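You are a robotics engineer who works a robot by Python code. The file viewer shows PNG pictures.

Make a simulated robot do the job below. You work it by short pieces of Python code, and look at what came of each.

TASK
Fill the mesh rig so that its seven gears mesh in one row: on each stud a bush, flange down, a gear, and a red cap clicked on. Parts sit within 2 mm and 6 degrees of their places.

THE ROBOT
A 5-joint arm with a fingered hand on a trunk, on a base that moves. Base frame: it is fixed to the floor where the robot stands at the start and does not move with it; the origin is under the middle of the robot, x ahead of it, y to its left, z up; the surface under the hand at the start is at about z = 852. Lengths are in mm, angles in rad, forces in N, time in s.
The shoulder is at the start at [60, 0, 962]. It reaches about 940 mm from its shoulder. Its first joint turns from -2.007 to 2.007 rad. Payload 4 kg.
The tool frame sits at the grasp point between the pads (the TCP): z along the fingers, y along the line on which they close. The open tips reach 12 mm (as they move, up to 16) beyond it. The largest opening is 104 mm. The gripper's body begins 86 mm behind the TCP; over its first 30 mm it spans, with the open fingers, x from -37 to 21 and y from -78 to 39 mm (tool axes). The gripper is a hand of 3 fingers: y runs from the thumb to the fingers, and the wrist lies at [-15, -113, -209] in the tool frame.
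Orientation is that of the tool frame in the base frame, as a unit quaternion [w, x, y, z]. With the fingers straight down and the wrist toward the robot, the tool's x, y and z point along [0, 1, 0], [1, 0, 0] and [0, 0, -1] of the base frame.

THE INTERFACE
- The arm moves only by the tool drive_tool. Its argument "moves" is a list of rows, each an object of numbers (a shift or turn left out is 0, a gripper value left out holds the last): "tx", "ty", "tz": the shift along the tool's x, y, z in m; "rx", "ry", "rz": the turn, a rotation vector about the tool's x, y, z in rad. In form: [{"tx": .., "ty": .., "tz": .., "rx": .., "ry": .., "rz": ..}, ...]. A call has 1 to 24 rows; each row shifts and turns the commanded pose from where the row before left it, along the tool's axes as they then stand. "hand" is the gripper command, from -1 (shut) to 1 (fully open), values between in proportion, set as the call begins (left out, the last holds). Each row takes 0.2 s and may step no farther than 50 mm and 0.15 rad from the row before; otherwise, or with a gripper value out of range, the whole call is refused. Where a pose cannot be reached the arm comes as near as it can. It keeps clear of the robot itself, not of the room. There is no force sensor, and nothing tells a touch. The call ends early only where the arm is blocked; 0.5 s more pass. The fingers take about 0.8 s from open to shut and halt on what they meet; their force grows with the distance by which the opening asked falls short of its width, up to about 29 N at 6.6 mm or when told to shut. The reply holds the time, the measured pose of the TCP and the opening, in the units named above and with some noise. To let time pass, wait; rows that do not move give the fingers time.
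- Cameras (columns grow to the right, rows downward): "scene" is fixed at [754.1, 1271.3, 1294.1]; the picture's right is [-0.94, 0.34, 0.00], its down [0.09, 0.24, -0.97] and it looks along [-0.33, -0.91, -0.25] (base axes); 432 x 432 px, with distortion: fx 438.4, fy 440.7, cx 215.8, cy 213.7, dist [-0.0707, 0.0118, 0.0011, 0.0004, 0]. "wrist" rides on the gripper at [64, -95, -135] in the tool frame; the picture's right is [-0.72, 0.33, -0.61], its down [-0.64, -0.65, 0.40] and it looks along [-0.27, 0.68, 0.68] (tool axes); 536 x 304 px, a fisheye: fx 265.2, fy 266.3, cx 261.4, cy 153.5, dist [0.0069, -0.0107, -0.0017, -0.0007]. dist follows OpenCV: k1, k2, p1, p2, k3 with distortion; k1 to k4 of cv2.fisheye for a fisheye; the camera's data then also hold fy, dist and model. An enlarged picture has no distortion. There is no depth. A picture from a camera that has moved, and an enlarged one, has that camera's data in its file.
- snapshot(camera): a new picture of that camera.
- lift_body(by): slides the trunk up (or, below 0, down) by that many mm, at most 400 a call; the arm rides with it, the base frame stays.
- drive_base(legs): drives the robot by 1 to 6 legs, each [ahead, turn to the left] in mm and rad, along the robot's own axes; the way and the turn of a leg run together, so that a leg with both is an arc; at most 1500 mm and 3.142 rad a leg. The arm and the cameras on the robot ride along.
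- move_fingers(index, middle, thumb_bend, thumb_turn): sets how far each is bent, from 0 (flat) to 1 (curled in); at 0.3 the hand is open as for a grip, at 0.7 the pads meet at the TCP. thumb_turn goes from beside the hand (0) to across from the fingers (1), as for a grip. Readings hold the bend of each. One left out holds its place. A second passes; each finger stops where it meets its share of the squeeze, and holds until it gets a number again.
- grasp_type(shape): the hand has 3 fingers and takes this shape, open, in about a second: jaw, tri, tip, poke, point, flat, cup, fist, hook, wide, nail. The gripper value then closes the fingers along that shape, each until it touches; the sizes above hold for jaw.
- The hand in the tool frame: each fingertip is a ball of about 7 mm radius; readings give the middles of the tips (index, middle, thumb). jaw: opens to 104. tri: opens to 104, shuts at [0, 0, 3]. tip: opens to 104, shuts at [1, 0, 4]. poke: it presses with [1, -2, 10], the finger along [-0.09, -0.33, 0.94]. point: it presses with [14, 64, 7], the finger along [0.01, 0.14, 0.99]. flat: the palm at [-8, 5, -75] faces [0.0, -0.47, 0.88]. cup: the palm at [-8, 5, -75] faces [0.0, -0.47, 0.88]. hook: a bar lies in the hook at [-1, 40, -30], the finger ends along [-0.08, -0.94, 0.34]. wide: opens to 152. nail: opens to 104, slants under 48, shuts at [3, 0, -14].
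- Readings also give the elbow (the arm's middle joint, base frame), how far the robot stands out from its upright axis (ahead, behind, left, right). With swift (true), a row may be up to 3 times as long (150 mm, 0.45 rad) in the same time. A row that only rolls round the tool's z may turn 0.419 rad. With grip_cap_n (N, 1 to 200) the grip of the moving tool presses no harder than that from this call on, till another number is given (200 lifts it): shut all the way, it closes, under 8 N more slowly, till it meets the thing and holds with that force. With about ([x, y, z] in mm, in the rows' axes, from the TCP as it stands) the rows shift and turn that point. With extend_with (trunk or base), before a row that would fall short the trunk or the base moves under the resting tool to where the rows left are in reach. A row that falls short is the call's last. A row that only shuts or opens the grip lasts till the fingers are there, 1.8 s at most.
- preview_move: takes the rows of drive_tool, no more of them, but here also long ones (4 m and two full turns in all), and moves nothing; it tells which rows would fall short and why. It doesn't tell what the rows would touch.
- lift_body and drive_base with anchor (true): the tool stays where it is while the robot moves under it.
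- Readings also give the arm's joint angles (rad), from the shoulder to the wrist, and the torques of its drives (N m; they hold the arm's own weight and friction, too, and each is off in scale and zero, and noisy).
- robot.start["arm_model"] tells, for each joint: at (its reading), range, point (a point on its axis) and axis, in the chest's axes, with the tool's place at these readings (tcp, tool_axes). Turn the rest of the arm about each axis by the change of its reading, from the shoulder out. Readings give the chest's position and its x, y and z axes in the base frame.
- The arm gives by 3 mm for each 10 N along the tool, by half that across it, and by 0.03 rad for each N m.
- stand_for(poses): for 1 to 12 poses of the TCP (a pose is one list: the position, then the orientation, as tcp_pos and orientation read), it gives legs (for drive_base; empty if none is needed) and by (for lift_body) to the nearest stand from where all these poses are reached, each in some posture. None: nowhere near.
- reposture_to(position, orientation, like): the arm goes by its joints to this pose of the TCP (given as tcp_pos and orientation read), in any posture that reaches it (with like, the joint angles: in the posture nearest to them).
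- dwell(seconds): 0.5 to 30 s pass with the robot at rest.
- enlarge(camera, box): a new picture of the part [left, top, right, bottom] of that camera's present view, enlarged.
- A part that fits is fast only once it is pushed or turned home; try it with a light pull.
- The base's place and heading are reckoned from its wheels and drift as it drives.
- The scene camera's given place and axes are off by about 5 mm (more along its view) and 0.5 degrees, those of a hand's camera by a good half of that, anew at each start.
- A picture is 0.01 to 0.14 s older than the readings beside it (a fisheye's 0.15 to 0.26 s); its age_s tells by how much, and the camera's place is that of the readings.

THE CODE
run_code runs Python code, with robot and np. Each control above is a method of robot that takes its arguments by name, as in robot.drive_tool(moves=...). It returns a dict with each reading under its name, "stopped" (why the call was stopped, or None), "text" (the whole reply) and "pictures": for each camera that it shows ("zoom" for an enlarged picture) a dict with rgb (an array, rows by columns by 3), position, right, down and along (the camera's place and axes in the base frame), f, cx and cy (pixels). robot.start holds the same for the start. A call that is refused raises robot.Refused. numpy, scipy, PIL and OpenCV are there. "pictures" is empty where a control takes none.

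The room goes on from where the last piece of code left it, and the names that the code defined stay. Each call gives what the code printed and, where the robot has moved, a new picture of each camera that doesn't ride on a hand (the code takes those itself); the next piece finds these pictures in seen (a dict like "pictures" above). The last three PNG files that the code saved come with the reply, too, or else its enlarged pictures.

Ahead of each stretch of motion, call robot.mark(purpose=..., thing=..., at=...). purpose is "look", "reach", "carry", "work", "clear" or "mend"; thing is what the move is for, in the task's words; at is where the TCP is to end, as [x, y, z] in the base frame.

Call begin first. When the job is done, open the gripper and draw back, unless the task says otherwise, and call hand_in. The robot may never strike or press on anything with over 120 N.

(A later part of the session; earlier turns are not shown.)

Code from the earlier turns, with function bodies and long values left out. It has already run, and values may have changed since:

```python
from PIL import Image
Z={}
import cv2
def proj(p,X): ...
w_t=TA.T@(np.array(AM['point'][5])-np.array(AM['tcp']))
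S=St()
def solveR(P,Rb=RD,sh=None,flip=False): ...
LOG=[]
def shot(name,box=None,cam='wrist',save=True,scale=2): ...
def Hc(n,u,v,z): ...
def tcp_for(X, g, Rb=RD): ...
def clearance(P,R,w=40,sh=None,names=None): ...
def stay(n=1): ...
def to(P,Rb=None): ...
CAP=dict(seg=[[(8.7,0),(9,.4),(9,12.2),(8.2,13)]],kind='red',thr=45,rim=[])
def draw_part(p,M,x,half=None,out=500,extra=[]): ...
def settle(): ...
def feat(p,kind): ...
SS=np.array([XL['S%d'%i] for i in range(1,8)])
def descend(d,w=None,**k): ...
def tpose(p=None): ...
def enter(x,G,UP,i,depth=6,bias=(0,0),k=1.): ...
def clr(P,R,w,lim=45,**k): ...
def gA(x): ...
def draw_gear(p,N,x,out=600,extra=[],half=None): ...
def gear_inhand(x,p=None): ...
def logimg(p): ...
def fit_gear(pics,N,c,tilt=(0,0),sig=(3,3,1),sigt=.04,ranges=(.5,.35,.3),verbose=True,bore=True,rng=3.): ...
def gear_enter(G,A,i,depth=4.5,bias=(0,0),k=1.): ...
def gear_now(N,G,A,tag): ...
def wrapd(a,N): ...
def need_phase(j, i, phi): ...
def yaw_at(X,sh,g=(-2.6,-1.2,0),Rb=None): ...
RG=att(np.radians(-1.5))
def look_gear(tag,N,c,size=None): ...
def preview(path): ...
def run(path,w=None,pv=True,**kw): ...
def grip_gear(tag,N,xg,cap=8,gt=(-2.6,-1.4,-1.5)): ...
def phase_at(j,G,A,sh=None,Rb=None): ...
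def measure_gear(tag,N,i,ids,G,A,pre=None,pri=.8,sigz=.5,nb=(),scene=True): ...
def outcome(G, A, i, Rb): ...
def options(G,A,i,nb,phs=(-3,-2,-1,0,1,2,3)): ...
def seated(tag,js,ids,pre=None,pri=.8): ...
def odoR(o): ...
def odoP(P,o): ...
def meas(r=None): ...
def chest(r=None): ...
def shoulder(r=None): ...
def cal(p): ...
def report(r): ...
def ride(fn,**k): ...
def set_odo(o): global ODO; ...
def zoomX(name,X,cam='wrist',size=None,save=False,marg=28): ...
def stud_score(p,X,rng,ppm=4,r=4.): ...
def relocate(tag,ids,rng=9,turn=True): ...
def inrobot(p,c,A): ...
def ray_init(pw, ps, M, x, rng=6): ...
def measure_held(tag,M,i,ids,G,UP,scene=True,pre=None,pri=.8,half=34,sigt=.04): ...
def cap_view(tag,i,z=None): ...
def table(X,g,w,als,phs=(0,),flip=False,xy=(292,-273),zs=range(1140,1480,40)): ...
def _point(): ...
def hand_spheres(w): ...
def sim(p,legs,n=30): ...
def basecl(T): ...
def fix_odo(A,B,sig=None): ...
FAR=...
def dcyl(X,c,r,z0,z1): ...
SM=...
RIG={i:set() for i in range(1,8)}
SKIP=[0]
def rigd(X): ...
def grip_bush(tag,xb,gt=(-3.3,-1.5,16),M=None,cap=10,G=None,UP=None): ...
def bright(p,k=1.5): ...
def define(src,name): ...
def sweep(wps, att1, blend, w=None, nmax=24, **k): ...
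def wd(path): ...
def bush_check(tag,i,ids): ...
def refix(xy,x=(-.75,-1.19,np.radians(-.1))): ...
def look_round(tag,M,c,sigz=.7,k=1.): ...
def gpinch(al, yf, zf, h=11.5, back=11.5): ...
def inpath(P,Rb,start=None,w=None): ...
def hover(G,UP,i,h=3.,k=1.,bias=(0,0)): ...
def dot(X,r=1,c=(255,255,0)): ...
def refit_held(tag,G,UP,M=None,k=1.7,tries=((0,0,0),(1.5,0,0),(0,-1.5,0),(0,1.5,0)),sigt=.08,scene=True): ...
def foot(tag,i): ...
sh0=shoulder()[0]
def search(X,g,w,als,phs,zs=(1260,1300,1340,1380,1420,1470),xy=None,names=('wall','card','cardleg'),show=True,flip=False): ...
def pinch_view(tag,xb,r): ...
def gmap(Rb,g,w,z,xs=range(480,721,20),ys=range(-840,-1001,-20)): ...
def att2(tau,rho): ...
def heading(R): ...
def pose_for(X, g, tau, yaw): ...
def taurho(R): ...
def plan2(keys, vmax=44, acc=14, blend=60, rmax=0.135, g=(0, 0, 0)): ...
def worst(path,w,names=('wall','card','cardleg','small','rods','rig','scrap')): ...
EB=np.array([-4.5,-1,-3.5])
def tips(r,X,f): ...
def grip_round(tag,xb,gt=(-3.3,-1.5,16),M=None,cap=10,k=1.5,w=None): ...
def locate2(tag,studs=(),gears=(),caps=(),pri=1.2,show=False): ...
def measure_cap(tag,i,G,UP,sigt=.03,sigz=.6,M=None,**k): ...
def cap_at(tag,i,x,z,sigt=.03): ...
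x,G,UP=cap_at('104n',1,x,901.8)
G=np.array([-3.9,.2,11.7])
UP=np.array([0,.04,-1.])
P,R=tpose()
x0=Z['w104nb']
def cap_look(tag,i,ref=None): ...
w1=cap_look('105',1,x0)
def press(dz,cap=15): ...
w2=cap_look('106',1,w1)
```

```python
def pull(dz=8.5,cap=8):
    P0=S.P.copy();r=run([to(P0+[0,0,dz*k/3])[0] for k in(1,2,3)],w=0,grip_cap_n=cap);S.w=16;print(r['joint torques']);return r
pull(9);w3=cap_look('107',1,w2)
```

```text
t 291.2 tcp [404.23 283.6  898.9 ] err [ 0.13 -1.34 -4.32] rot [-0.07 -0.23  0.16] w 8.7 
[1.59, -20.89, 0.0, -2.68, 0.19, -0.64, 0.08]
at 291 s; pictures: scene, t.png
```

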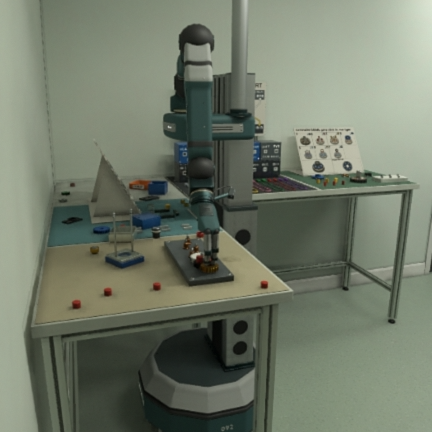

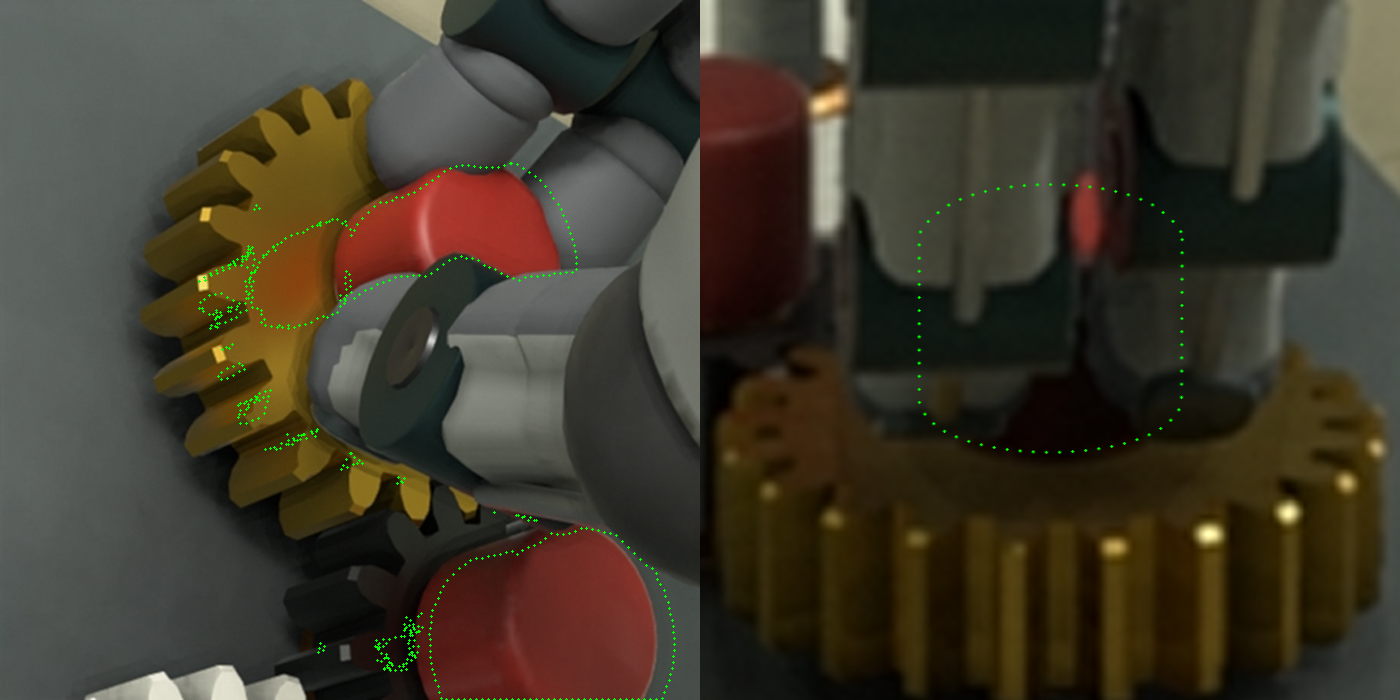

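```python
robot.mark(purpose='clear',thing='red cap',at=[*map(float,S.P[:2]),940.])
run(stay(1),w=31);RIG[1].add('c');SKIP[0]=0;cap_look('108',1)
def gear_from(n,k,N,uv):
    c=Hc(n,*uv,863.6);return c
print(Hc('w95',302,337,863.8),Hc('w96',544,71,863.8),Hc('w90',410,163,863.8),Hc('w94',413,173,863.8))
GP=np.array([14,63,0.])
def scan(X,taus=(4,8,12,16,20,25,30),rhos=range(-120,61,15)):
    print('  rho ',''.join('%5d'%r for r in rhos))
    for t in taus:
        s='  t%3d '%t
        for r_ in rhos:
            Rb=att2(t,r_);P=tcp_for(X,GP,Rb);R=solveR(P,Rb)
            s+='    .' if np.linalg.norm(P+R@w_t-sh0)>688 else '%5.0f'%min(clearance(P,R,'point',None,('wall','card','cardleg')).values())
        print(s)
for n,X in(('brown',(567,-822)),('brown end',(556,-890)),('green',(720,-858)),('mid',(660,-885)),('end',(600,-915)),('grey',(736,-711)),('grey2',(730,-780)),('grey3',(700,-845))):
    print(n);scan([*X,867])
```

```text
t 292.4 tcp [405.66 285.38 899.8 ] err [ 1.56  0.44 -3.42] rot [-0.05 -0.11  0.04] w 29.8 
[ 570.35 -820.5   863.8 ] [ 570.66 -820.47  863.8 ] [ 736.22 -709.33  863.8 ] [ 736.21 -709.55  863.8 ]
brown
  rho   -120 -105  -90  -75  -60  -45  -30  -15    0   15   30   45   60
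  t  4    57   62   66   50   32   15    1   -3    7   23   35   27   21
  t  8    53   58   62   45   28   12   -4  -15   -3   12   25   18   11
  t 12    43   48   51   42   28   13   -2  -15   -6    6   16    8    2
  t 16    32   37   40   41   29   14   -1  -15   -8    3    7    0   -7
  t 20    20   26   29   31   29   14   -0  -14   -9    1    1   -6  -13
  t 25     8   14   18   21   20   14   -1  -14  -10   -1   -5  -11  -16
  t 30    -1    5   11   11    8    6   -2  -15  -10   -9  -12  -15  -16
brown end
  rho   -120 -105  -90  -75  -60  -45  -30  -15    0   15   30   45   60
  t  4     .    .    .    .    .    .   65   65   72   84   92   86   80
  t  8     .    .    .   94   76   61   52   51   58   70   85   80   74
  t 12    85   90   95   84   66   50   40   38   44   56   71   68   62
  t 16    80   86   90   75   56   40   28   25   31   42   57   57   51
  t 20    75   80   85   66   48   31   18   13   18   30   44   46   40
  t 25    65   71   75   57   38   21    7   -2    3   15   28   34   28
  t 30    52   58   62   48   30   13   -2  -12   -8    3   15   24   17
green
  rho   -120 -105  -90  -75  -60  -45  -30  -15    0   15   30   45   60
  t  4     .    .    .    .    .    .    .    .    .    .    .    .    .
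  t  8     .    .    .    .    .    .    .    .    .    .    .    .    .
  t 12     .    .    .    .    .    .    .    .   30   29   28   18   11
  t 16     .    .    .    .    .    .   29   27   23   20   18   17   19
  t 20     .    .    .    .   29   26   22   17   12    8    6    6    8
  t 25    32   29   26   22   18   12    7    1   -4   -7   -9   -8   -6
  t 30    19   16   12    8    2   -3   -9  -15  -21  -25  -25  -24  -22
mid
  rho   -120 -105  -90  -75  -60  -45  -30  -15    0   15   30   45   60
  t  4     .    .    .    .    .    .    .    .    .    .    .    .    .
  t  8     .    .    .    .    .    .    .    .    .   44   41   38   35
  t 12     .    .    .    .    .    .    .   46   43   38   33   29   26
  t 16     .    .    .    .    .   41   43   39   34   29   23   19   15
  t 20    36   38   40   41   31   32   35   30   25   20   14    9    5
  t 25    27   29   30   28   20   25   24   20   16   10    4   -2   -8
  t 30    13   16   17   16   12   17   15   12    5   -2   -9  -15  -20
end
  rho   -120 -105  -90  -75  -60  -45  -30  -15    0   15   30   45   60
  t  4     .    .    .    .    .    .    .    .    .    .    .    .    .
  t  8     .    .    .    .    .    .    .    .    .   79   74   69   64
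  t 12     .    .    .    .    .    .    .   66   76   74   69   63   57
  t 16     .    .    .    .   64   53   50   54   64   68   62   55   49
  t 20    64   69   73   69   53   41   38   42   53   61   56   49   43
  t 25    56   61   65   56   39   27   24   30   41   52   44   37   31
  t 30    47   52   56   44   26   14   13   21   32   38   31   24   18
grey
  rho   -120 -105  -90  -75  -60  -45  -30  -15    0   15   30   45   60
  t  4     2    7    8   11   17   24   28   31   36   28   12   -1  -12
  t  8    14   12   12   16   21   29   32   36   40   39   23   10    0
  t 12    19   17   17   21   26   33   37   38   34   32   32   22   12
  t 16    24   22   22   25   31   37   30   24   20   18   18   20   23
  t 20    28   26   16   19   31   23   16   11    7    5    5    7   11
  t 25    24   10   -0   11   14    7    0   -5   -7   -8   -8   -6   -4
  t 30    12   -7   -7    5   -2   -8  -12  -17  -21  -24  -24  -24  -22
grey2
  rho   -120 -105  -90  -75  -60  -45  -30  -15    0   15   30   45   60
  t  4     .    .    .    .    .    .   31   35   40   25    9   -3  -12
  t  8     .    .    .   19   26   32   35   39   41   35   20    7   -1
  t 12    20   18   20   24   30   37   38   35   33   32   30   18    9
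  t 16    24   23   24   28   34   34   30   25   21   19   20   22   20
  t 20    29   27   29   33   31   24   17   12    9    7    8   10   14
  t 25    25   24   28   23   15    8    2   -2   -5   -6   -6   -5   -3
  t 30    19   21   15    8    1   -5  -11  -16  -20  -22  -23  -22  -19
grey3
  rho   -120 -105  -90  -75  -60  -45  -30  -15    0   15   30   45   60
  t  4     .    .    .    .    .    .    .    .    .    .    .   19   11
  t  8     .    .    .    .    .    .    .    .   34   32   31   28   21
  t 12     .    .    .    .    .    .   33   30   26   23   21   20   21
  t 16     .    .   36   35   33   29   25   20   16   12   10    9   11
  t 20    35   33   31   27   23   19   14    9    5    0   -3   -4   -1
  t 25    23   21   18   14   10    5   -0   -7  -13  -19  -23  -21  -17
  t 30    11    8    4   -1   -6  -12  -19  -25  -30  -32  -32  -33  -32
at 292 s; pictures: scene, t.png
```

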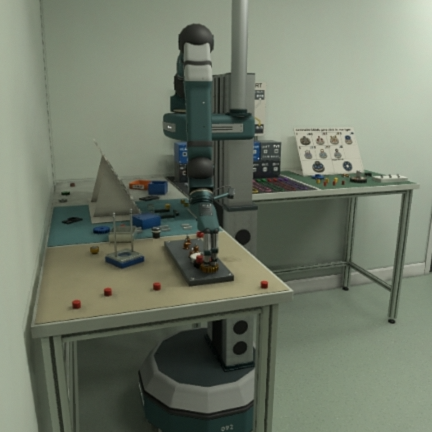

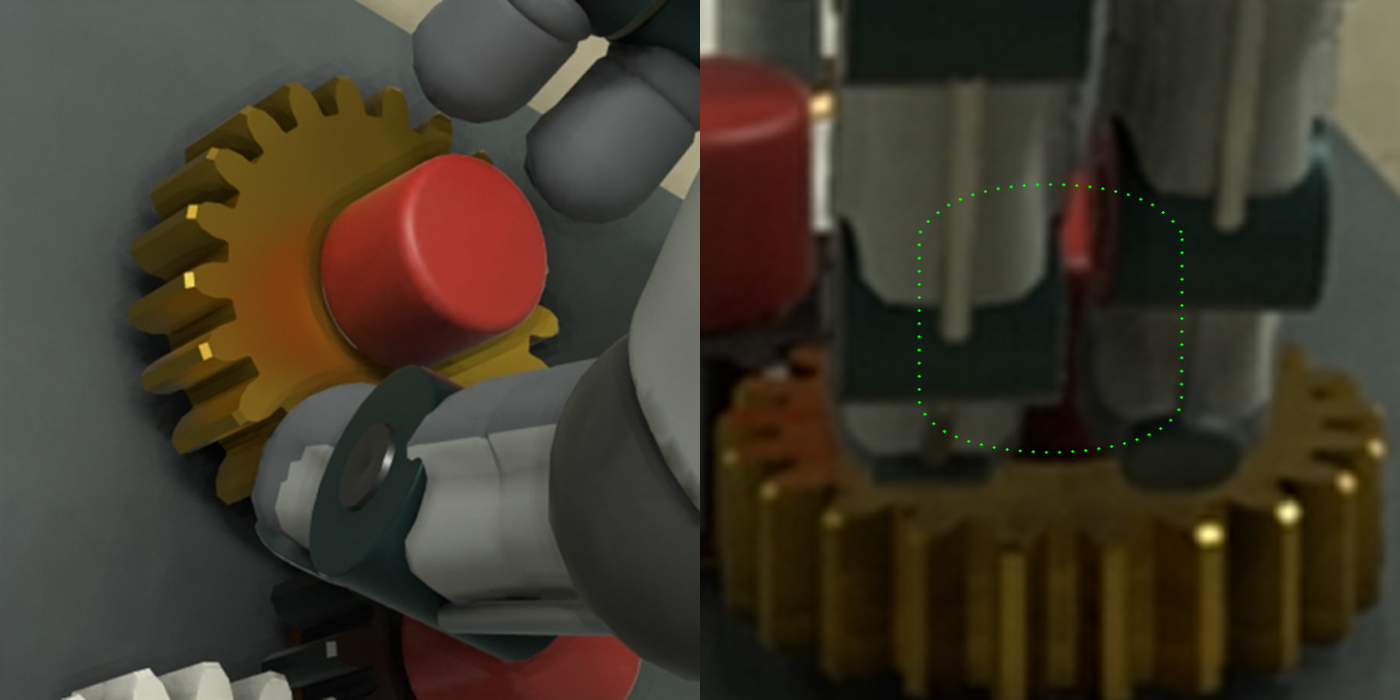

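```python
def sweep2(keys,blend,w,nmax=24,g=(0,0,0)):
    for v in range(48,120,4):
        path=plan2(keys,vmax=v,acc=v/3.2,blend=blend,rmax=.135*v/48,g=g)
        if len(path)<=nmax: break
    print('rows',len(path),'vmax',v,'wd',wd(path),round(max(np.linalg.norm(p+r@w_t-shoulder()[0]) for p,r,_ in path)),worst(path,w));return path,({'swift':True} if v>48 else {})
FAR.update(brown=(568.5,-821.),green=(720.,-858.),grey=(736.,-709.6));t0_,r0_=taurho(S.R)
Rb=att2(4,30);P=tcp_for([*FAR['brown'],863.6+30],GP,Rb)-EB;print(P)
for dz in(0,30,60,100,150,200,260): print(dz,clr(P+[0,0,dz],solveR(P+[0,0,dz],Rb),'point',lim=70))
path,kw=sweep2([(S.P+[0,0,90],t0_,r0_),([640,-20,1190],32,0),([680,-330,1230],20,10),([600,-700,1240],10,25),(P+[4,-14,190],4.5,30),(P,4,30)],[60,160,160,140,100],31)
print(worst(path[-8:],'point'),preview(path))
```

```text
[ 561.61 -766.45  931.27]
0 {'card': 34, 'small': 26}
30 {'card': 29, 'small': 56}
60 {'card': 24}
100 {'card': 23}
150 {'card': 29}
200 {'card': 53}
260 {}
rows 24 vmax 76 wd 327 596 {'wall': 78, 'card': 19, 'rig': 15, 'small': 45}
{'card': 29, 'small': 26} True
at 292 s; pictures: scene
```

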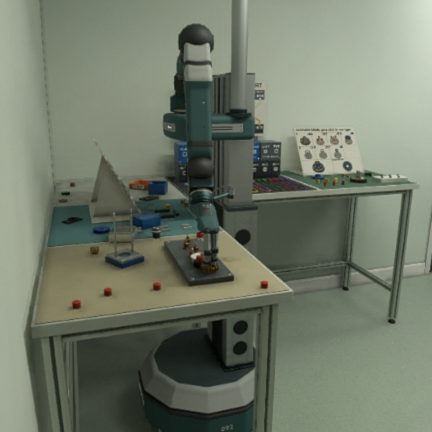

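```python
path,kw=sweep2([(S.P+[0,0,90],t0_,r0_),([640,-20,1190],32,0),([680,-330,1230],20,10),([615,-720,1255],11,25),(P+[8,-62,200],7,30),(P+[2,-22,25],4.5,30),(P,4,30)],[60,160,160,110,100,22],31)
m=worst(path,31);print([round(clearance(p,r_,31)['card']) for p,r_,_ in path]);assert m['card']>=30
robot.mark(purpose='reach',thing='gear',at=[*map(float,P[:2]),903.])
run(path,**kw);r=robot.grasp_type(shape='point');report(r);S.w='point';r=settle();print(r['bend'],r['fingertips']);shot('w109')
def look_gear(tag,N,c,size=None,k=1.,sigz=.6):
    shot('w'+tag,save=False);p=bright(zoomX('w'+tag+'b',c,size=size or int(60+2.4*N)),k);x=fit_gear([p],N,c,sig=(3,3,sigz),sigt=.002,rng=5);print('rel',gear_inhand(x)[0]);Image.fromarray(draw_gear(p,N,x,700,half=N+14)).save('t.png');return x
xg=look_gear('109',23,[*FAR['brown'],863.6],k=1.5);tips(r,xg[:3],np.array([0,-1.,0]))
```

```text
rows 24 vmax 76 wd 326 605 {'wall': 77, 'card': 34, 'rig': 15, 'small': 45}
[341, 341, 341, 341, 341, 340, 309, 258, 203, 156, 121, 109, 116, 119, 117, 115, 112, 93, 75, 57, 53, 47, 44, 34]
t 297.6 tcp [ 558.5  -767.76  927.8 ] err [-3.11 -1.31 -3.47] rot [-0.23 -0.17 -0.37] w 28.9 
t 299.2 tcp [ 558.91 -767.26  928.  ] err [-2.7  -0.81 -3.27] rot [-0.35 -0.2  -0.26] w 0.1 
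t 299.7 tcp [ 558.91 -767.26  928.  ] err [-2.7  -0.81 -3.27] rot [-0.35 -0.2  -0.26] w 0.1 
[0.29, 1.0, 1.0, 0.87] [[13.1, 59.1, 2.4], [-9.8, -7.0, -56.9], [17.7, 31.5, -26.3]]
gear [ 568.17 -820.75  863.34] tilt [0.03 0.01] phase 12.98 score 0.57 n [159] of 255 grow 0.01 sd [0.1  0.12 0.47 0.11 0.11 0.07] cost 18.8
rel [11.43 78.67 23.98]
index ahead -4.5 left 0.8 up 28.8
middle ahead -29.3 left -23.8 up 113.6
thumb ahead -11.7 left 4.4 up 68.1
at 300 s; pictures: scene, w109.png, t.png
```

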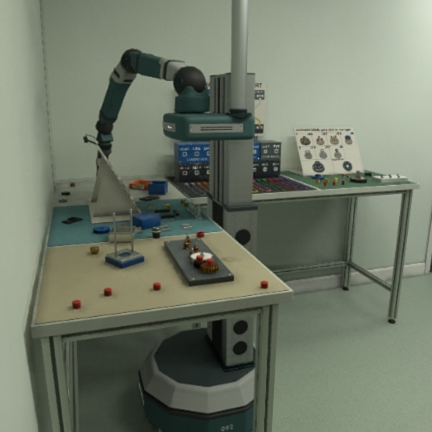

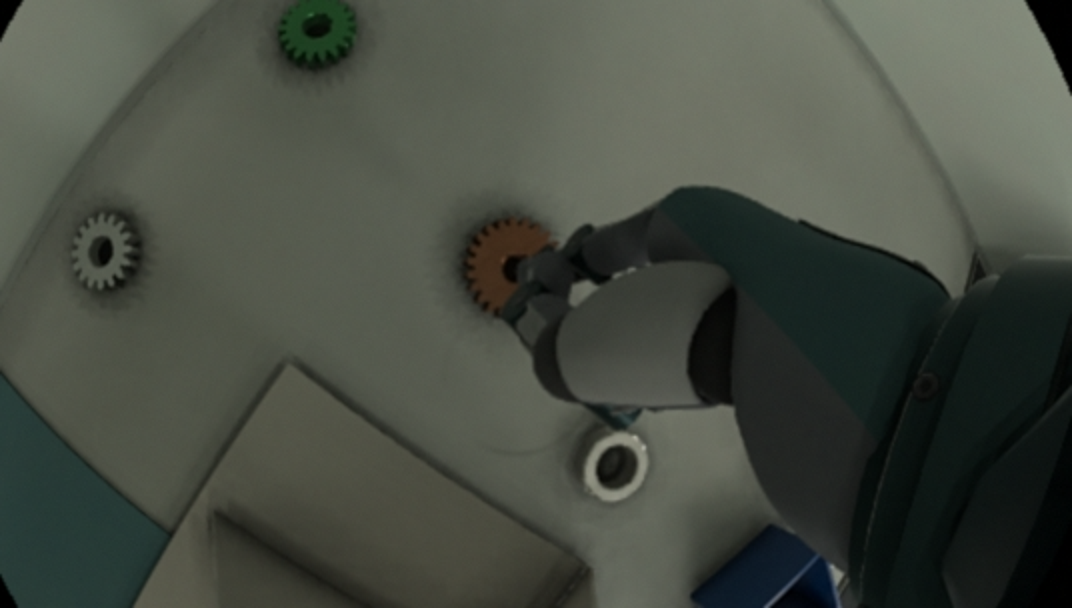

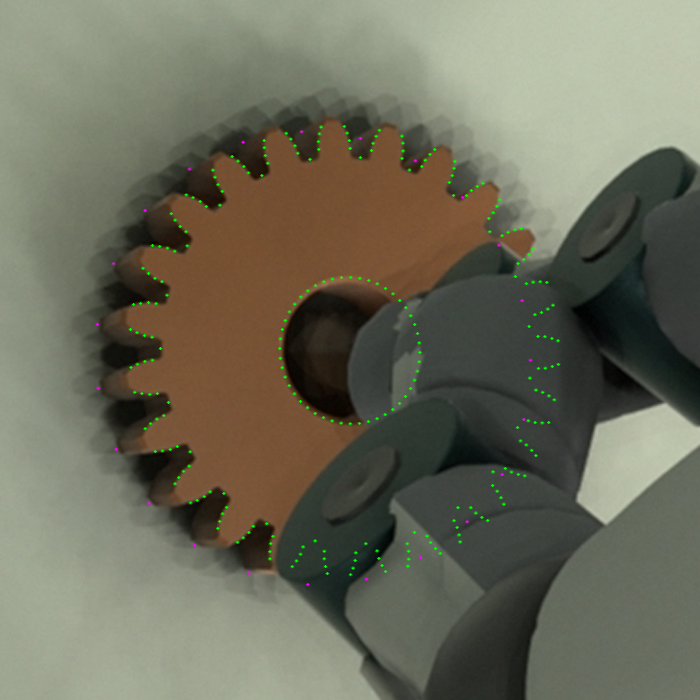

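```python
def tipview(tag,g,X=None,k=1.8):
    shot('w'+tag,save=False);P,R=tpose();c=P+R@g;p=bright(zoomX('w'+tag+'t',c,size=56),k);q=cal(p);v=c-q['position'];v/=np.linalg.norm(v);a=np.cross(v,[0,0,1.]);a/=np.linalg.norm(a);b=np.cross(v,a)
    im=cv2.resize(p['rgb'],None,fx=1.5,fy=1.5,interpolation=cv2.INTER_CUBIC)
    for t in np.linspace(0,6.283,60): u_,v_=proj(q,c+7*(np.cos(t)*a+np.sin(t)*b))[0]*1.5+.25;cv2.circle(im,(int(u_),int(v_)),1,(0,255,255),-1)
    return im
gp_=np.array(r['fingertips'][0]);Image.fromarray(tipview('109t',gp_)).save('t.png');print([q['fingertips'][0] for _,_,q in LOG[-2:]])
```

```text
[[12.9, 62.2, 2.3], [13.1, 59.1, 2.4]]
at 300 s; pictures: t.png
```

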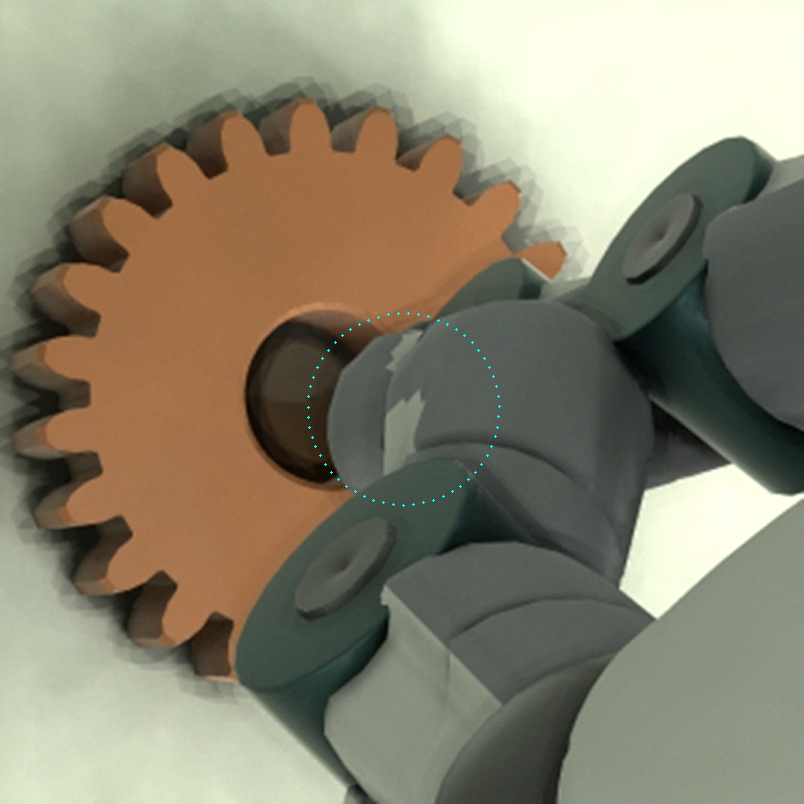

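```python
gp_=np.array([11.8,59.5,2.2])
def drag(x0,pts,h=3.3,vmax=20):
    Pt,Rt=tpose();off=(S.P+S.R@gp_)-(Pt+Rt@gp_);t0,r0=taurho(S.R);z=x0[2]+h;c=np.r_[x0[:2],z]+off
    a=plan2([(c+[0,0,11],t0,r0),(c,t0,r0)],vmax=12,acc=6,blend=8,g=gp_);keep=(S.P,S.R,S.Rb);S.P,S.R,S.Rb=a[-1]
    b=plan2([(np.r_[p[0],z]+off,p[1],p[2]) for p in pts],vmax=vmax,acc=6,blend=50,g=gp_);S.P,S.R,S.Rb=keep
    path=a+b;m=worst([(p-off,r_) for p,r_,_ in path],'point',('wall','card','cardleg','small'));print(len(a),len(b),m,round(max(np.linalg.norm(p+r_@w_t-sh0) for p,r_,_ in path)));return path,m
SM.pop('brown',None)
path,m=drag(xg,[((553,-893),8,26)]);assert min(m.values())>20
robot.mark(purpose='work',thing='gear',at=[*map(float,path[-1][0])])
run(path);r=settle();print(r['fingertips']);xg=look_gear('110',23,[553,-893,863.6],k=1.5);tips(r,xg[:3],np.array([0,-1.,0]))
```

```text
4 7 {'card': 33, 'small': 50} 647
t 302.4 tcp [ 542.1  -842.24  900.  ] err [-4.21 -1.53 -2.29] rot [ 0.1   0.01 -0.33] w 96.0 
t 302.9 tcp [ 541.9  -842.34  899.9 ] err [-4.42 -1.62 -2.39] rot [ 0.1   0.01 -0.33] w 96.0 
[[13.3, 63.2, 0.0], [-9.8, -7.0, -56.9], [18.0, 30.2, -27.3]]
gear [ 550.5  -897.11  863.61] tilt [ 0.01 -0.  ] phase 7.51 score 0.1 n [45] of 255 grow -0.02 sd [0.12 0.17 0.51 0.11 0.11 0.16] cost 8.0
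rel [11.02 63.28  4.08]
index ahead 2.1 left 1.9 up 3.7
middle ahead -32.4 left -24.0 up 86.4
thumb ahead -12.9 left 5.2 up 44.0
at 303 s; pictures: scene, t.png
```

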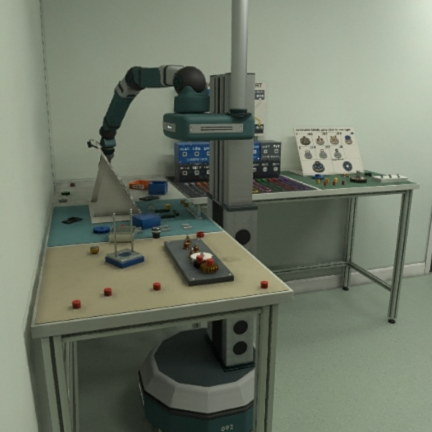

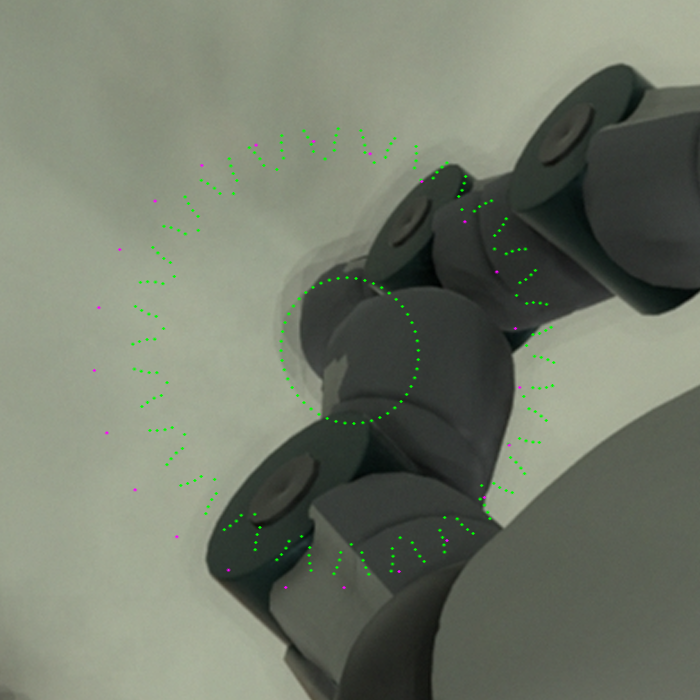

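```python
shot('w110');p=shot('w110wide',[100,150,400,304],scale=1)
for _,_,q in LOG[-4:]: print(q['time_s'],q['shape'],q['width'],q['bend'],q['fingertips'][0],q['joint torques'])
```

```text
299.2 point 0.1 [0.27, 0.98, 0.14, 0.42] [12.9, 62.2, 2.3] [0.42, -22.26, -0.03, -3.76, 0.15, -0.15, 0.13]
299.7 point 0.1 [0.29, 1.0, 1.0, 0.87] [13.1, 59.1, 2.4] [0.48, -22.56, -0.19, -3.69, 0.15, -0.16, 0.13]
302.4 point 96.0 [0.29, 1.0, 0.99, 0.87] [13.3, 63.2, 0.0] [0.9, -23.38, -0.33, -4.74, 0.17, -0.11, 0.04]
302.9 point 96.0 [0.29, 1.0, 0.99, 0.87] [13.3, 63.2, 0.0] [0.21, -24.28, -0.23, -3.94, 0.16, -0.29, 0.07]
at 303 s; pictures: w110.png, w110wide.png
```

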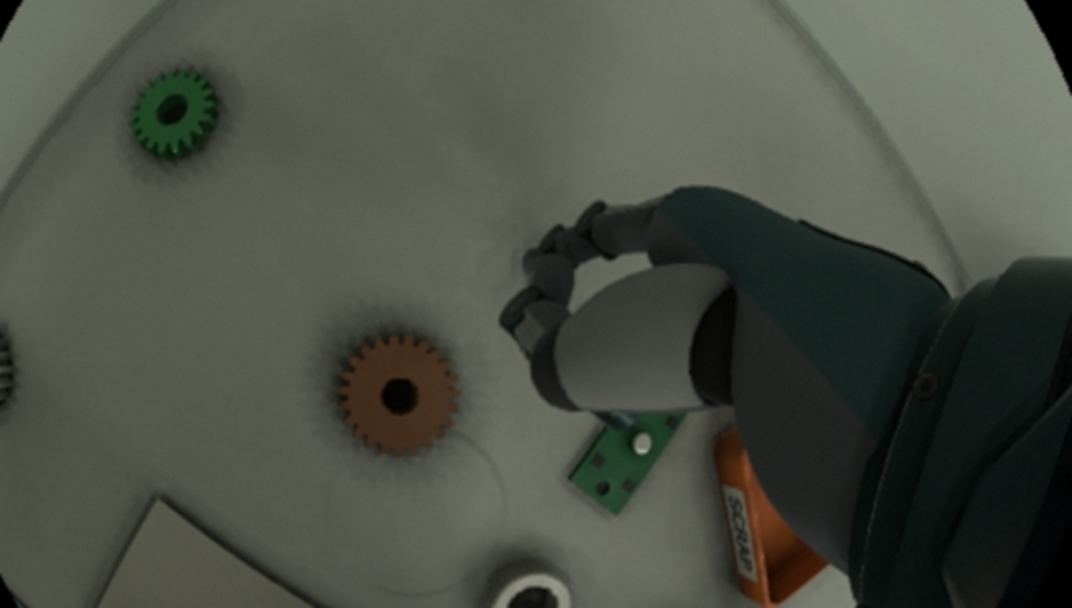

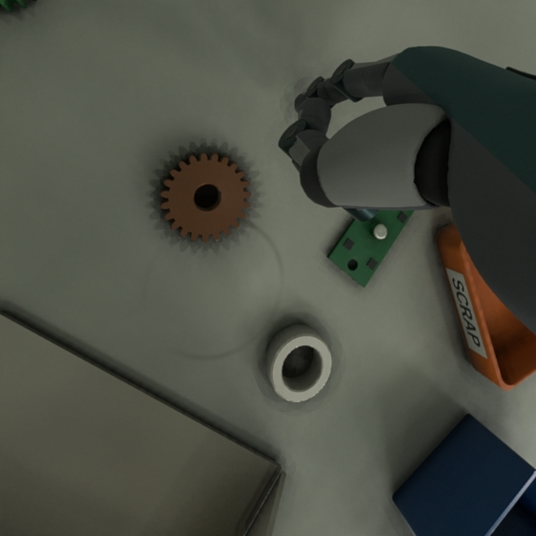

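```python
c=Hc('w110',399,396,863.6);xg=look_gear('111',23,c,k=1.5);tips(r,xg[:3],np.array([0,-1.,0]))
Image.fromarray(tipview('111t',np.array([13.3,63.2,0.]),k=2.2)).save('t2.png')
print(np.round([(p+r_@gp_) for p,r_,_ in path],1))
```

```text
gear [ 567.16 -822.29  863.08] tilt [-0.01 -0.03] phase 13.2 score 0.84 n [225] of 255 grow 0.01 sd [0.06 0.02 0.36 0.11 0.11 0.04] cost 19.6
rel [22.8  -1.87 42.7 ]
index ahead 76.9 left -14.7 up 4.2
middle ahead 42.4 left -40.7 up 86.9
thumb ahead 61.9 left -11.5 up 44.5
[[ 571.6 -816.7  893.3]
 [ 571.9 -819.   884.6]
 [ 572.  -819.8  875.6]
 [ 572.  -819.8  871.7]
 [ 571.2 -823.7  871.7]
 [ 569.3 -832.8  871.7]
 [ 566.3 -847.   871.7]
 [ 562.5 -865.   871.7]
 [ 559.5 -879.1  871.7]
 [ 557.6 -888.2  871.7]
 [ 556.8 -892.1  871.7]]
at 303 s; pictures: t.png, t2.png
```

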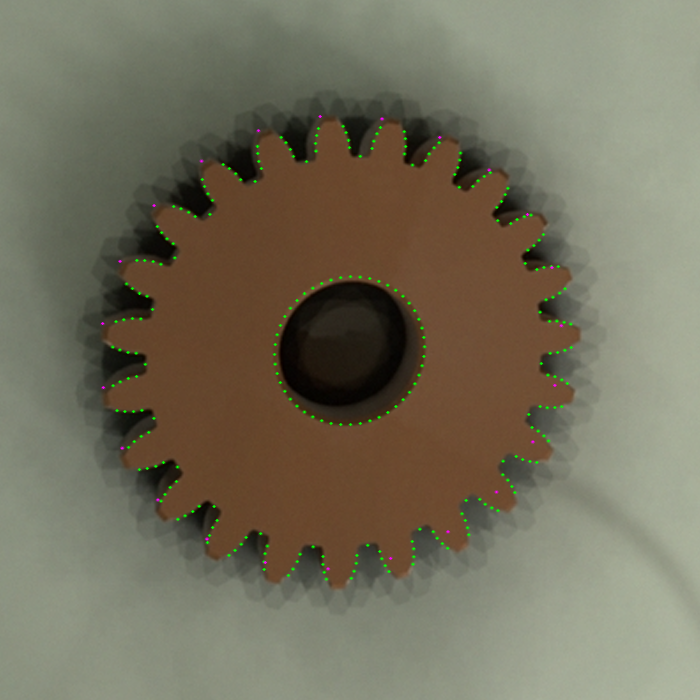

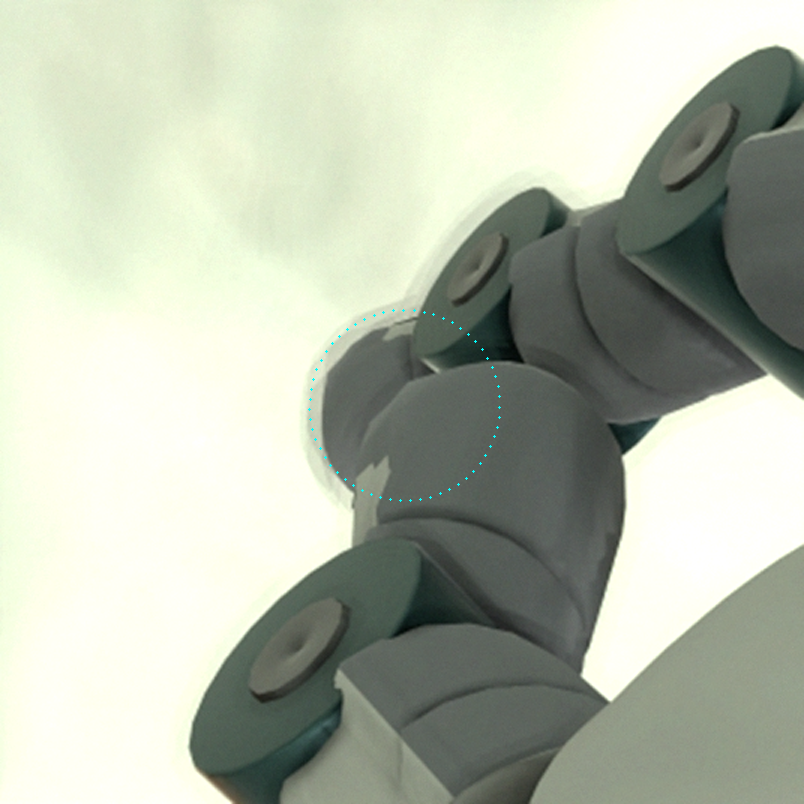

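```python
gp_=np.array([12.4,62.8,-.3]);xg0=xg.copy();xg0[:3]=(xg[:3]+[568.17,-820.75,863.34])/2
Pt,Rt=tpose();off=(S.P+S.R@gp_)-(Pt+Rt@gp_);print(off);c=xg0[:3]+off
path=plan2([(S.P+S.R@gp_+[3,14,14],7,27),(c+[0,0,19],4,30),(c+[0,0,5],4,30)],vmax=24,acc=9,blend=[14,10],g=gp_)
print(len(path),worst([(p-off,r_) for p,r_,_ in path],'point'))
robot.mark(purpose='mend',thing='gear',at=[*map(float,path[-1][0])])
run(path);r=settle();print(r['fingertips'],r['joint torques'])
xg=look_gear('112',23,xg0[:3],k=1.5);tips(r,xg[:3],np.array([0,-1.,0]));Image.fromarray(tipview('112t',gp_,k=2.)).save('t2.png')
```

```text
[5.6  2.72 4.55]
7 {'card': 34, 'small': 53}
t 304.8 tcp [ 558.34 -765.15  902.9 ] err [-4.52  0.34 -3.73] rot [-0.23  0.02 -0.41] w 96.0 
t 305.3 tcp [ 558.23 -765.35  903.  ] err [-4.63  0.14 -3.63] rot [-0.23  0.02 -0.41] w 96.0 
[[13.3, 63.2, 0.0], [-9.8, -7.0, -56.9], [18.0, 30.2, -27.3]] [0.39, -22.75, 0.29, -3.23, 0.17, -0.13, 0.09]
gear [ 567.76 -822.3   862.98] tilt [ 0.01 -0.03] phase 13.06 score 0.53 n [167] of 255 grow 0.03 sd [0.09 0.12 0.4  0.11 0.11 0.06] cost 15.9
rel [12.36 66.78  3.25]
index ahead -1.2 left 0.8 up 4.7
middle ahead -30.6 left -23.5 up 89.8
thumb ahead -13.7 left 4.9 up 45.8
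at 305 s; pictures: scene, t.png, t2.png
```

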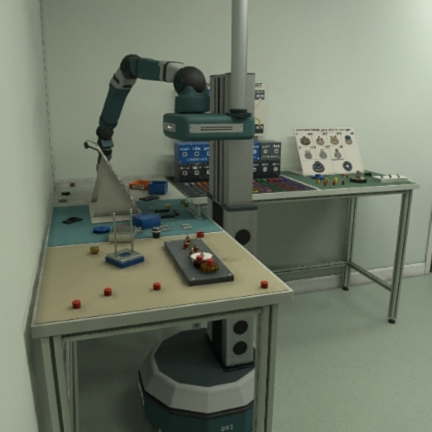

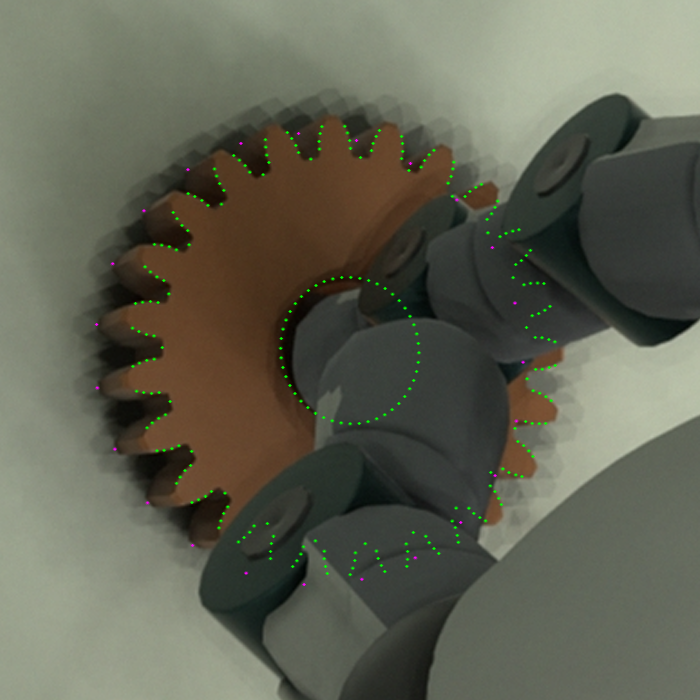

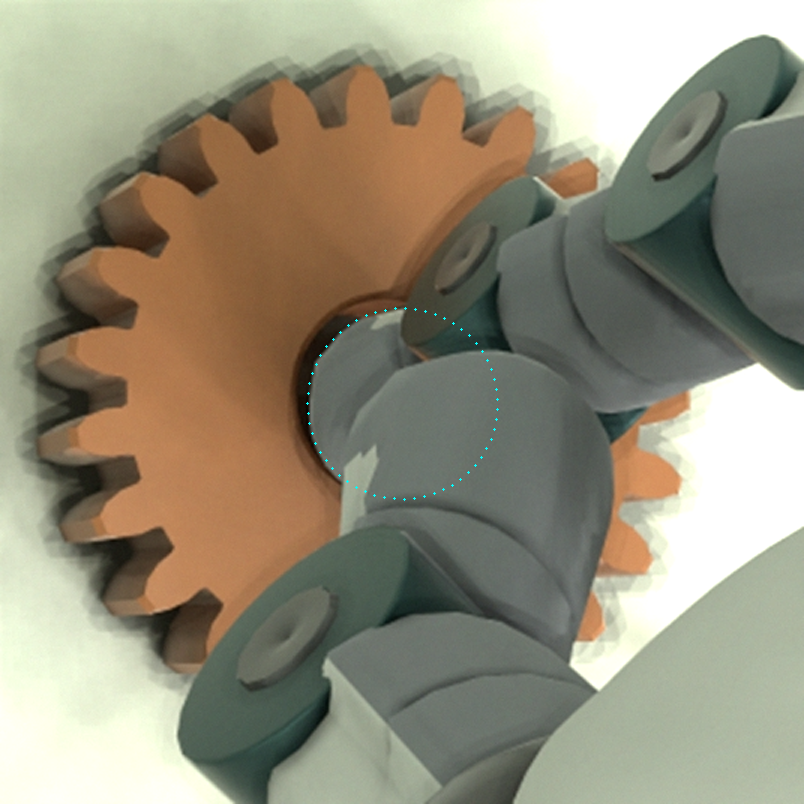

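```python
P0=S.P.copy();run(to(P0+[0,-.6,-2.5])+to(P0+[0,-.8,-4.5]));r=settle();print(r['fingertips'],r['joint torques'])
xg=look_gear('113',23,xg0[:3],k=1.5);tips(r,xg[:3],np.array([0,-1.,0]));Image.fromarray(tipview('113t',gp_,k=2.)).save('t2.png')
```

```text
t 305.9 tcp [ 558.31 -767.45  898.5 ] err [-4.56 -1.16 -3.63] rot [-0.23  0.02 -0.38] w 96.0 
t 306.4 tcp [ 558.21 -767.45  898.3 ] err [-4.66 -1.16 -3.83] rot [-0.23  0.02 -0.38] w 96.0 
[[13.3, 63.2, 0.0], [-9.8, -7.0, -56.9], [18.0, 30.2, -27.3]] [0.54, -22.63, 0.24, -3.6, 0.15, -0.13, 0.04]
gear [ 567.99 -822.69  863.05] tilt [ 0.   -0.02] phase 12.96 score 0.55 n [174] of 255 grow 0.02 sd [0.09 0.1  0.37 0.11 0.11 0.05] cost 15.4
rel [12.64 63.35  0.62]
index ahead 0.3 left 0.6 up 0.6
middle ahead -29.1 left -23.8 up 85.7
thumb ahead -12.2 left 4.6 up 41.7
at 306 s; pictures: scene, t.png, t2.png
```

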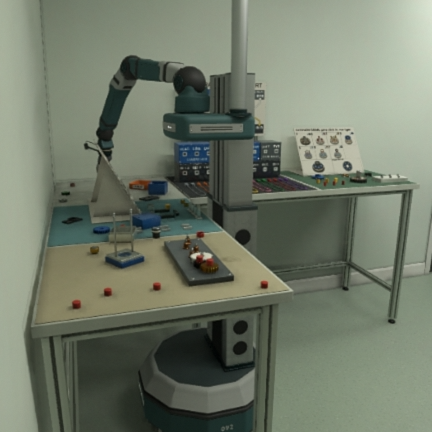

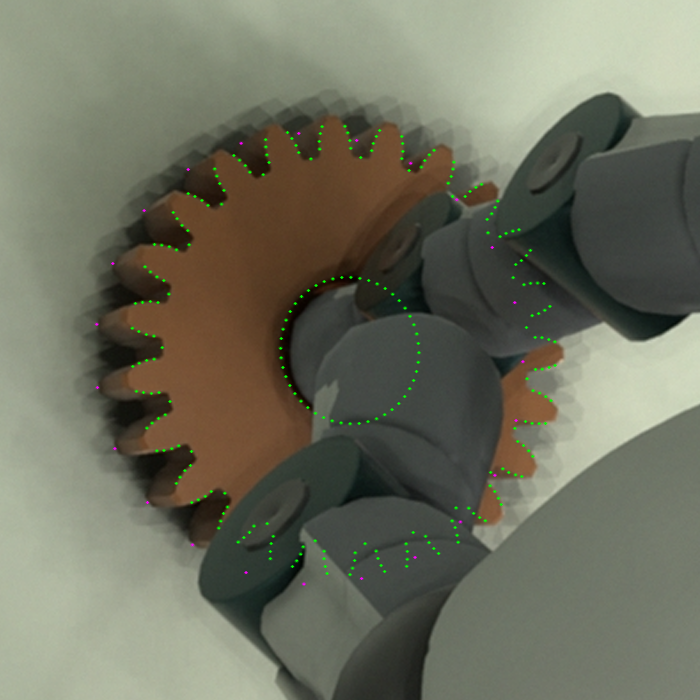

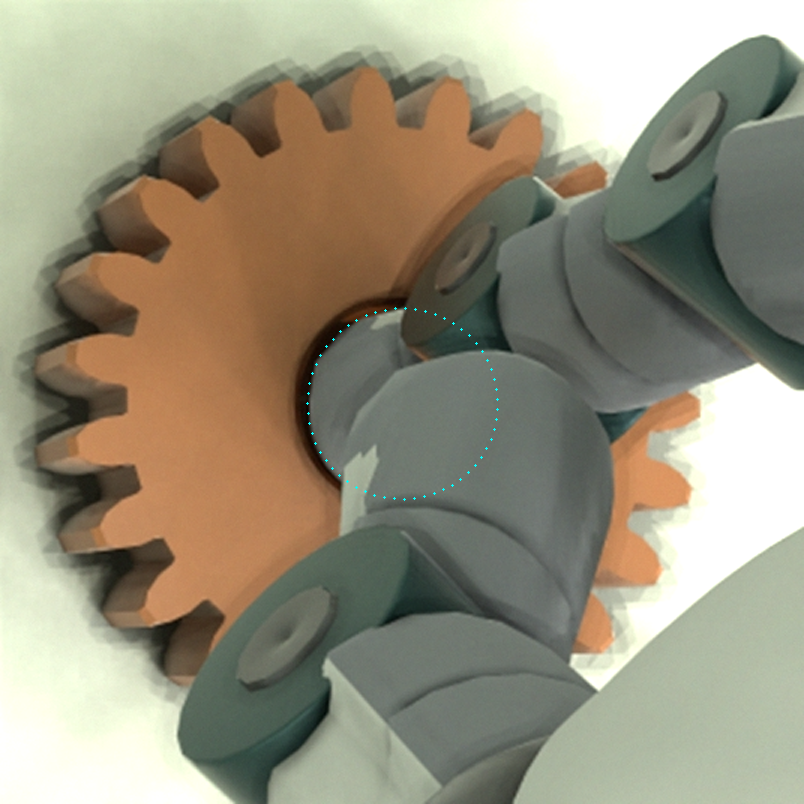

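```python
def drag_on(pts,dz=-1.,vmax=20):
    Pt,Rt=tpose();c=S.P+S.R@gp_;off=c-(Pt+Rt@gp_)
    path=plan2([(np.r_[np.array(p[0])+off[:2],c[2]+dz],p[1],p[2]) for p in pts],vmax=vmax,acc=5,blend=50,g=gp_)
    m=worst([(p-off,r_) for p,r_,_ in path],'point',('wall','card','cardleg','small'));print(len(path),m,round(max(np.linalg.norm(p+r_@w_t-sh0) for p,r_,_ in path)));return path,m
path,m=drag_on([((553,-895),8,26)],dz=-1.3);assert min(m.values())>20
robot.mark(purpose='work',thing='gear',at=[*map(float,path[-1][0])])
run(path);r=settle();print(r['fingertips']);xg=look_gear('114',23,[553,-895,863.3],k=1.5);tips(r,xg[:3],np.array([0,-1.,0]))
```

```text
8 {'card': 37, 'small': 46} 645
t 308.4 tcp [ 542.66 -838.25  894.4 ] err [-4.82 -1.8  -2.57] rot [-0.01  0.17 -0.3 ] w 96.0 
t 308.9 tcp [ 542.66 -838.15  894.4 ] err [-4.82 -1.7  -2.57] rot [-0.12  0.1  -0.45] w 96.0 
[[14.2, 61.9, 0.2], [-9.8, -7.0, -56.9], [18.0, 30.2, -27.3]]
gear [ 552.57 -893.16  862.59] tilt [ 0.02 -0.04] phase 1.45 score 0.5 n [155] of 255 grow -0.01 sd [0.08 0.13 0.38 0.11 0.11 0.06] cost 14.7
rel [12.82 61.2  -0.02]
index ahead 0.6 left 1.4 up -0.4
middle ahead -32.9 left -25.5 up 81.7
thumb ahead -13.2 left 3.7 up 39.3
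at 309 s; pictures: scene, t.png
```

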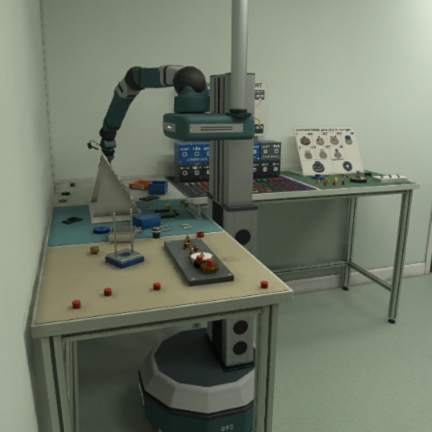

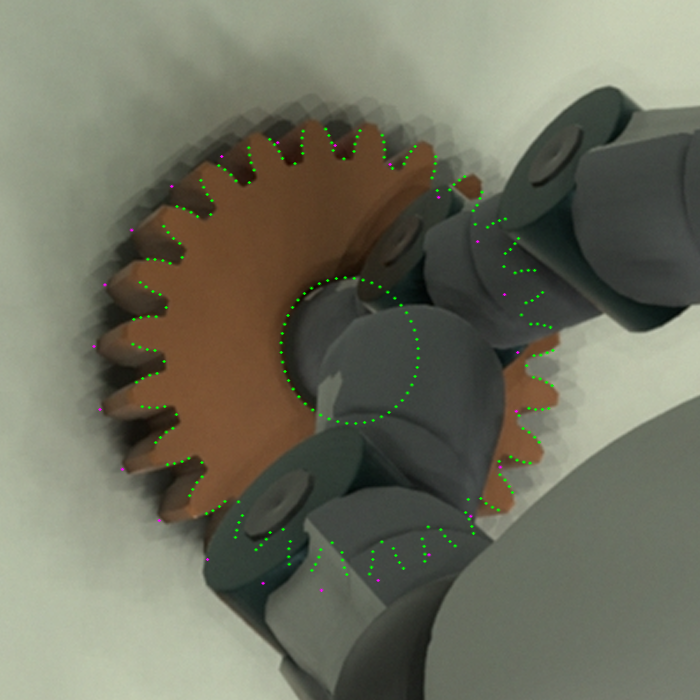

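```python
def to_grip(xg,N,tag):
    t0,r0=taurho(S.R);P=tcp_for(xg[:3],[-2.6,-1.4,-1],RG)-EB+[0,0,30];t1,r1=taurho(RG)
    path=plan2([(S.P+[0,-3,30],t0,r0),(np.r_[P[:2]+[0,6],P[2]+22],t1-6,r1+(r0-r1)*.2),(P,t1,r1)],blend=[22,50],acc=16);SM['g']=(xg[:2],N+2,864)
    print(len(path),worst(path,'point'),[round(clearance(p+EB,r_,'point')['small']) for p,r_,_ in path],clr(P+EB,path[-1][1],104));SM.pop('g');return path
path=to_grip(xg,23,'115');robot.mark(purpose='reach',thing='gear',at=[*map(float,path[-1][0][:2]),862.])
run(path);r=robot.grasp_type(shape='jaw');report(r);S.w=104;print(r['fingertips'])
xg=look_gear('115',23,xg[:3],k=1.5)
```

```text
8 {'card': 31, 'small': 6} [3, 23, 27, 33, 41, 45, 45, 40] {'card': 30, 'small': 33}
t 311.0 tcp [ 555.53 -893.03  889.4 ] err [-4.49 -0.54 -5.73] rot [-0.15  0.07 -0.21] w 96.0 
t 311.9 tcp [ 555.43 -893.03  889.5 ] err [-4.59 -0.54 -5.63] rot [-0.15  0.07 -0.32] w 93.4 
[[5.1, 58.9, 3.7], [-11.2, 50.0, 4.3], [1.0, -54.3, 2.9]]
gear [ 551.75 -894.69  862.74] tilt [ 0.1  -0.04] phase 1.49 score 0.87 n [241] of 255 grow 0.05 sd [0.05 0.22 0.29 0.09 0.09 0.06] cost 24.3
rel [-1.65 -3.46 27.37]
at 312 s; pictures: scene, t.png
```

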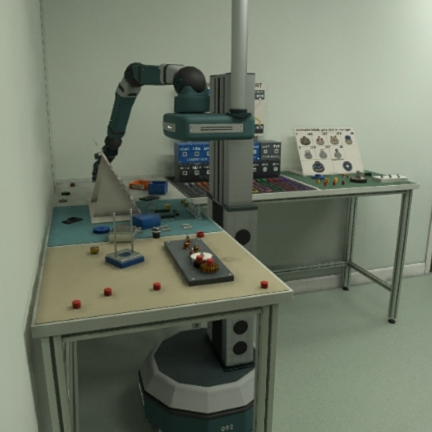

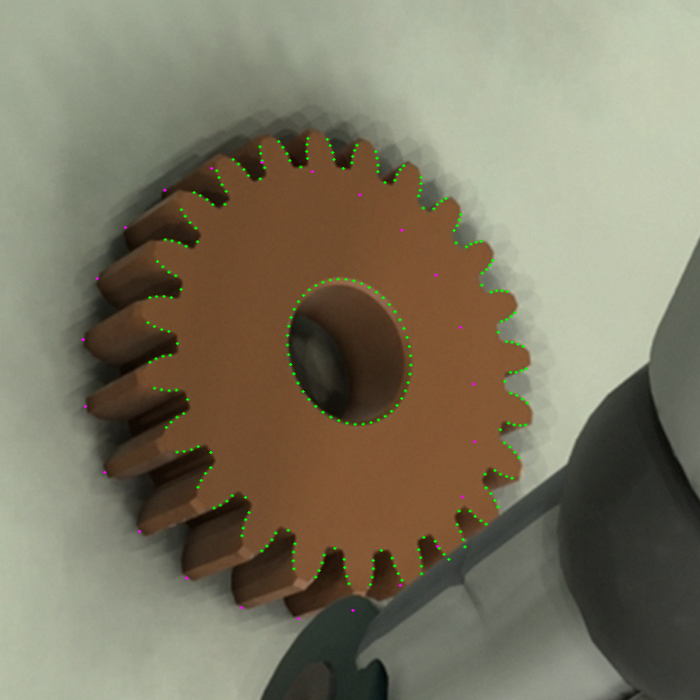

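```python
def grip_gear(tag,N,xg,cap=8,gt=(-2.6,-1.4,-1.5),w=None,k=1.):
    P,R=tpose();d=xg[:3]-(P+R@np.array(gt));print(d);descend(d,w)
    r=run(stay(1),w=0,grip_cap_n=cap);S.w=2*N-2;print(r['bend'],r['fingertips'])
    shot('w'+tag,save=False);p=bright(shot('w'+tag+'b',[200-N+14,150-N+14,310+N-14,260+N-14],save=False),k);P,R=tpose(p)
    x=fit_gear([p],N,P+R@[-2.6,-1.4,-.5],sig=(3,3,1.));G,A=gear_inhand(x,p);print('in hand',G,A[:,2],'turned',wrapd(np.degrees(x[5]-xg[5]),N),'phase in hand',hand_phase(A,N))
    Image.fromarray(draw_gear(p,N,x,700,half=N+14)).save('t.png');return x,G,A
def hand_phase(A,N): return round(np.degrees(np.arctan2(A[0,0],A[1,0]))%(360/N),2)
print('before',hand_phase(gear_inhand(xg)[1],23))
x,G,A=grip_gear('116',23,xg,gt=(-2.4,-1.4,-1.3),w=64,k=1.5)
```

```text
before 6.41
[  0.2    1.39 -28.72]
t 313.8 tcp [ 556.83 -892.84  862.4 ] err [-3.39 -1.75 -4.01] rot [-0.01 -0.02 -0.38] w 62.2 
t 315.1 tcp [ 556.83 -892.94  862.1 ] err [-3.39 -1.85 -4.31] rot [-0.01 -0.02 -0.38] w 43.9 
[0.54, 0.54, 0.52, 1.0] [[5.9, 28.3, 3.5], [-10.9, 26.6, 3.0], [-0.2, -30.4, 2.4]]
gear [ 552.3  -892.84  862.36] tilt [0.11 0.19] phase 3.06 score 0.67 n [185] of 255 grow 0.02 sd [0.05 0.28 0.32 0.17 0.15 0.08] cost 18.2
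in hand [-3.22 -3.18 -0.92] [ 0.    0.03 -1.  ] turned 1.5699103451577523 phase in hand 7.97
at 315 s; pictures: scene, t.png
```

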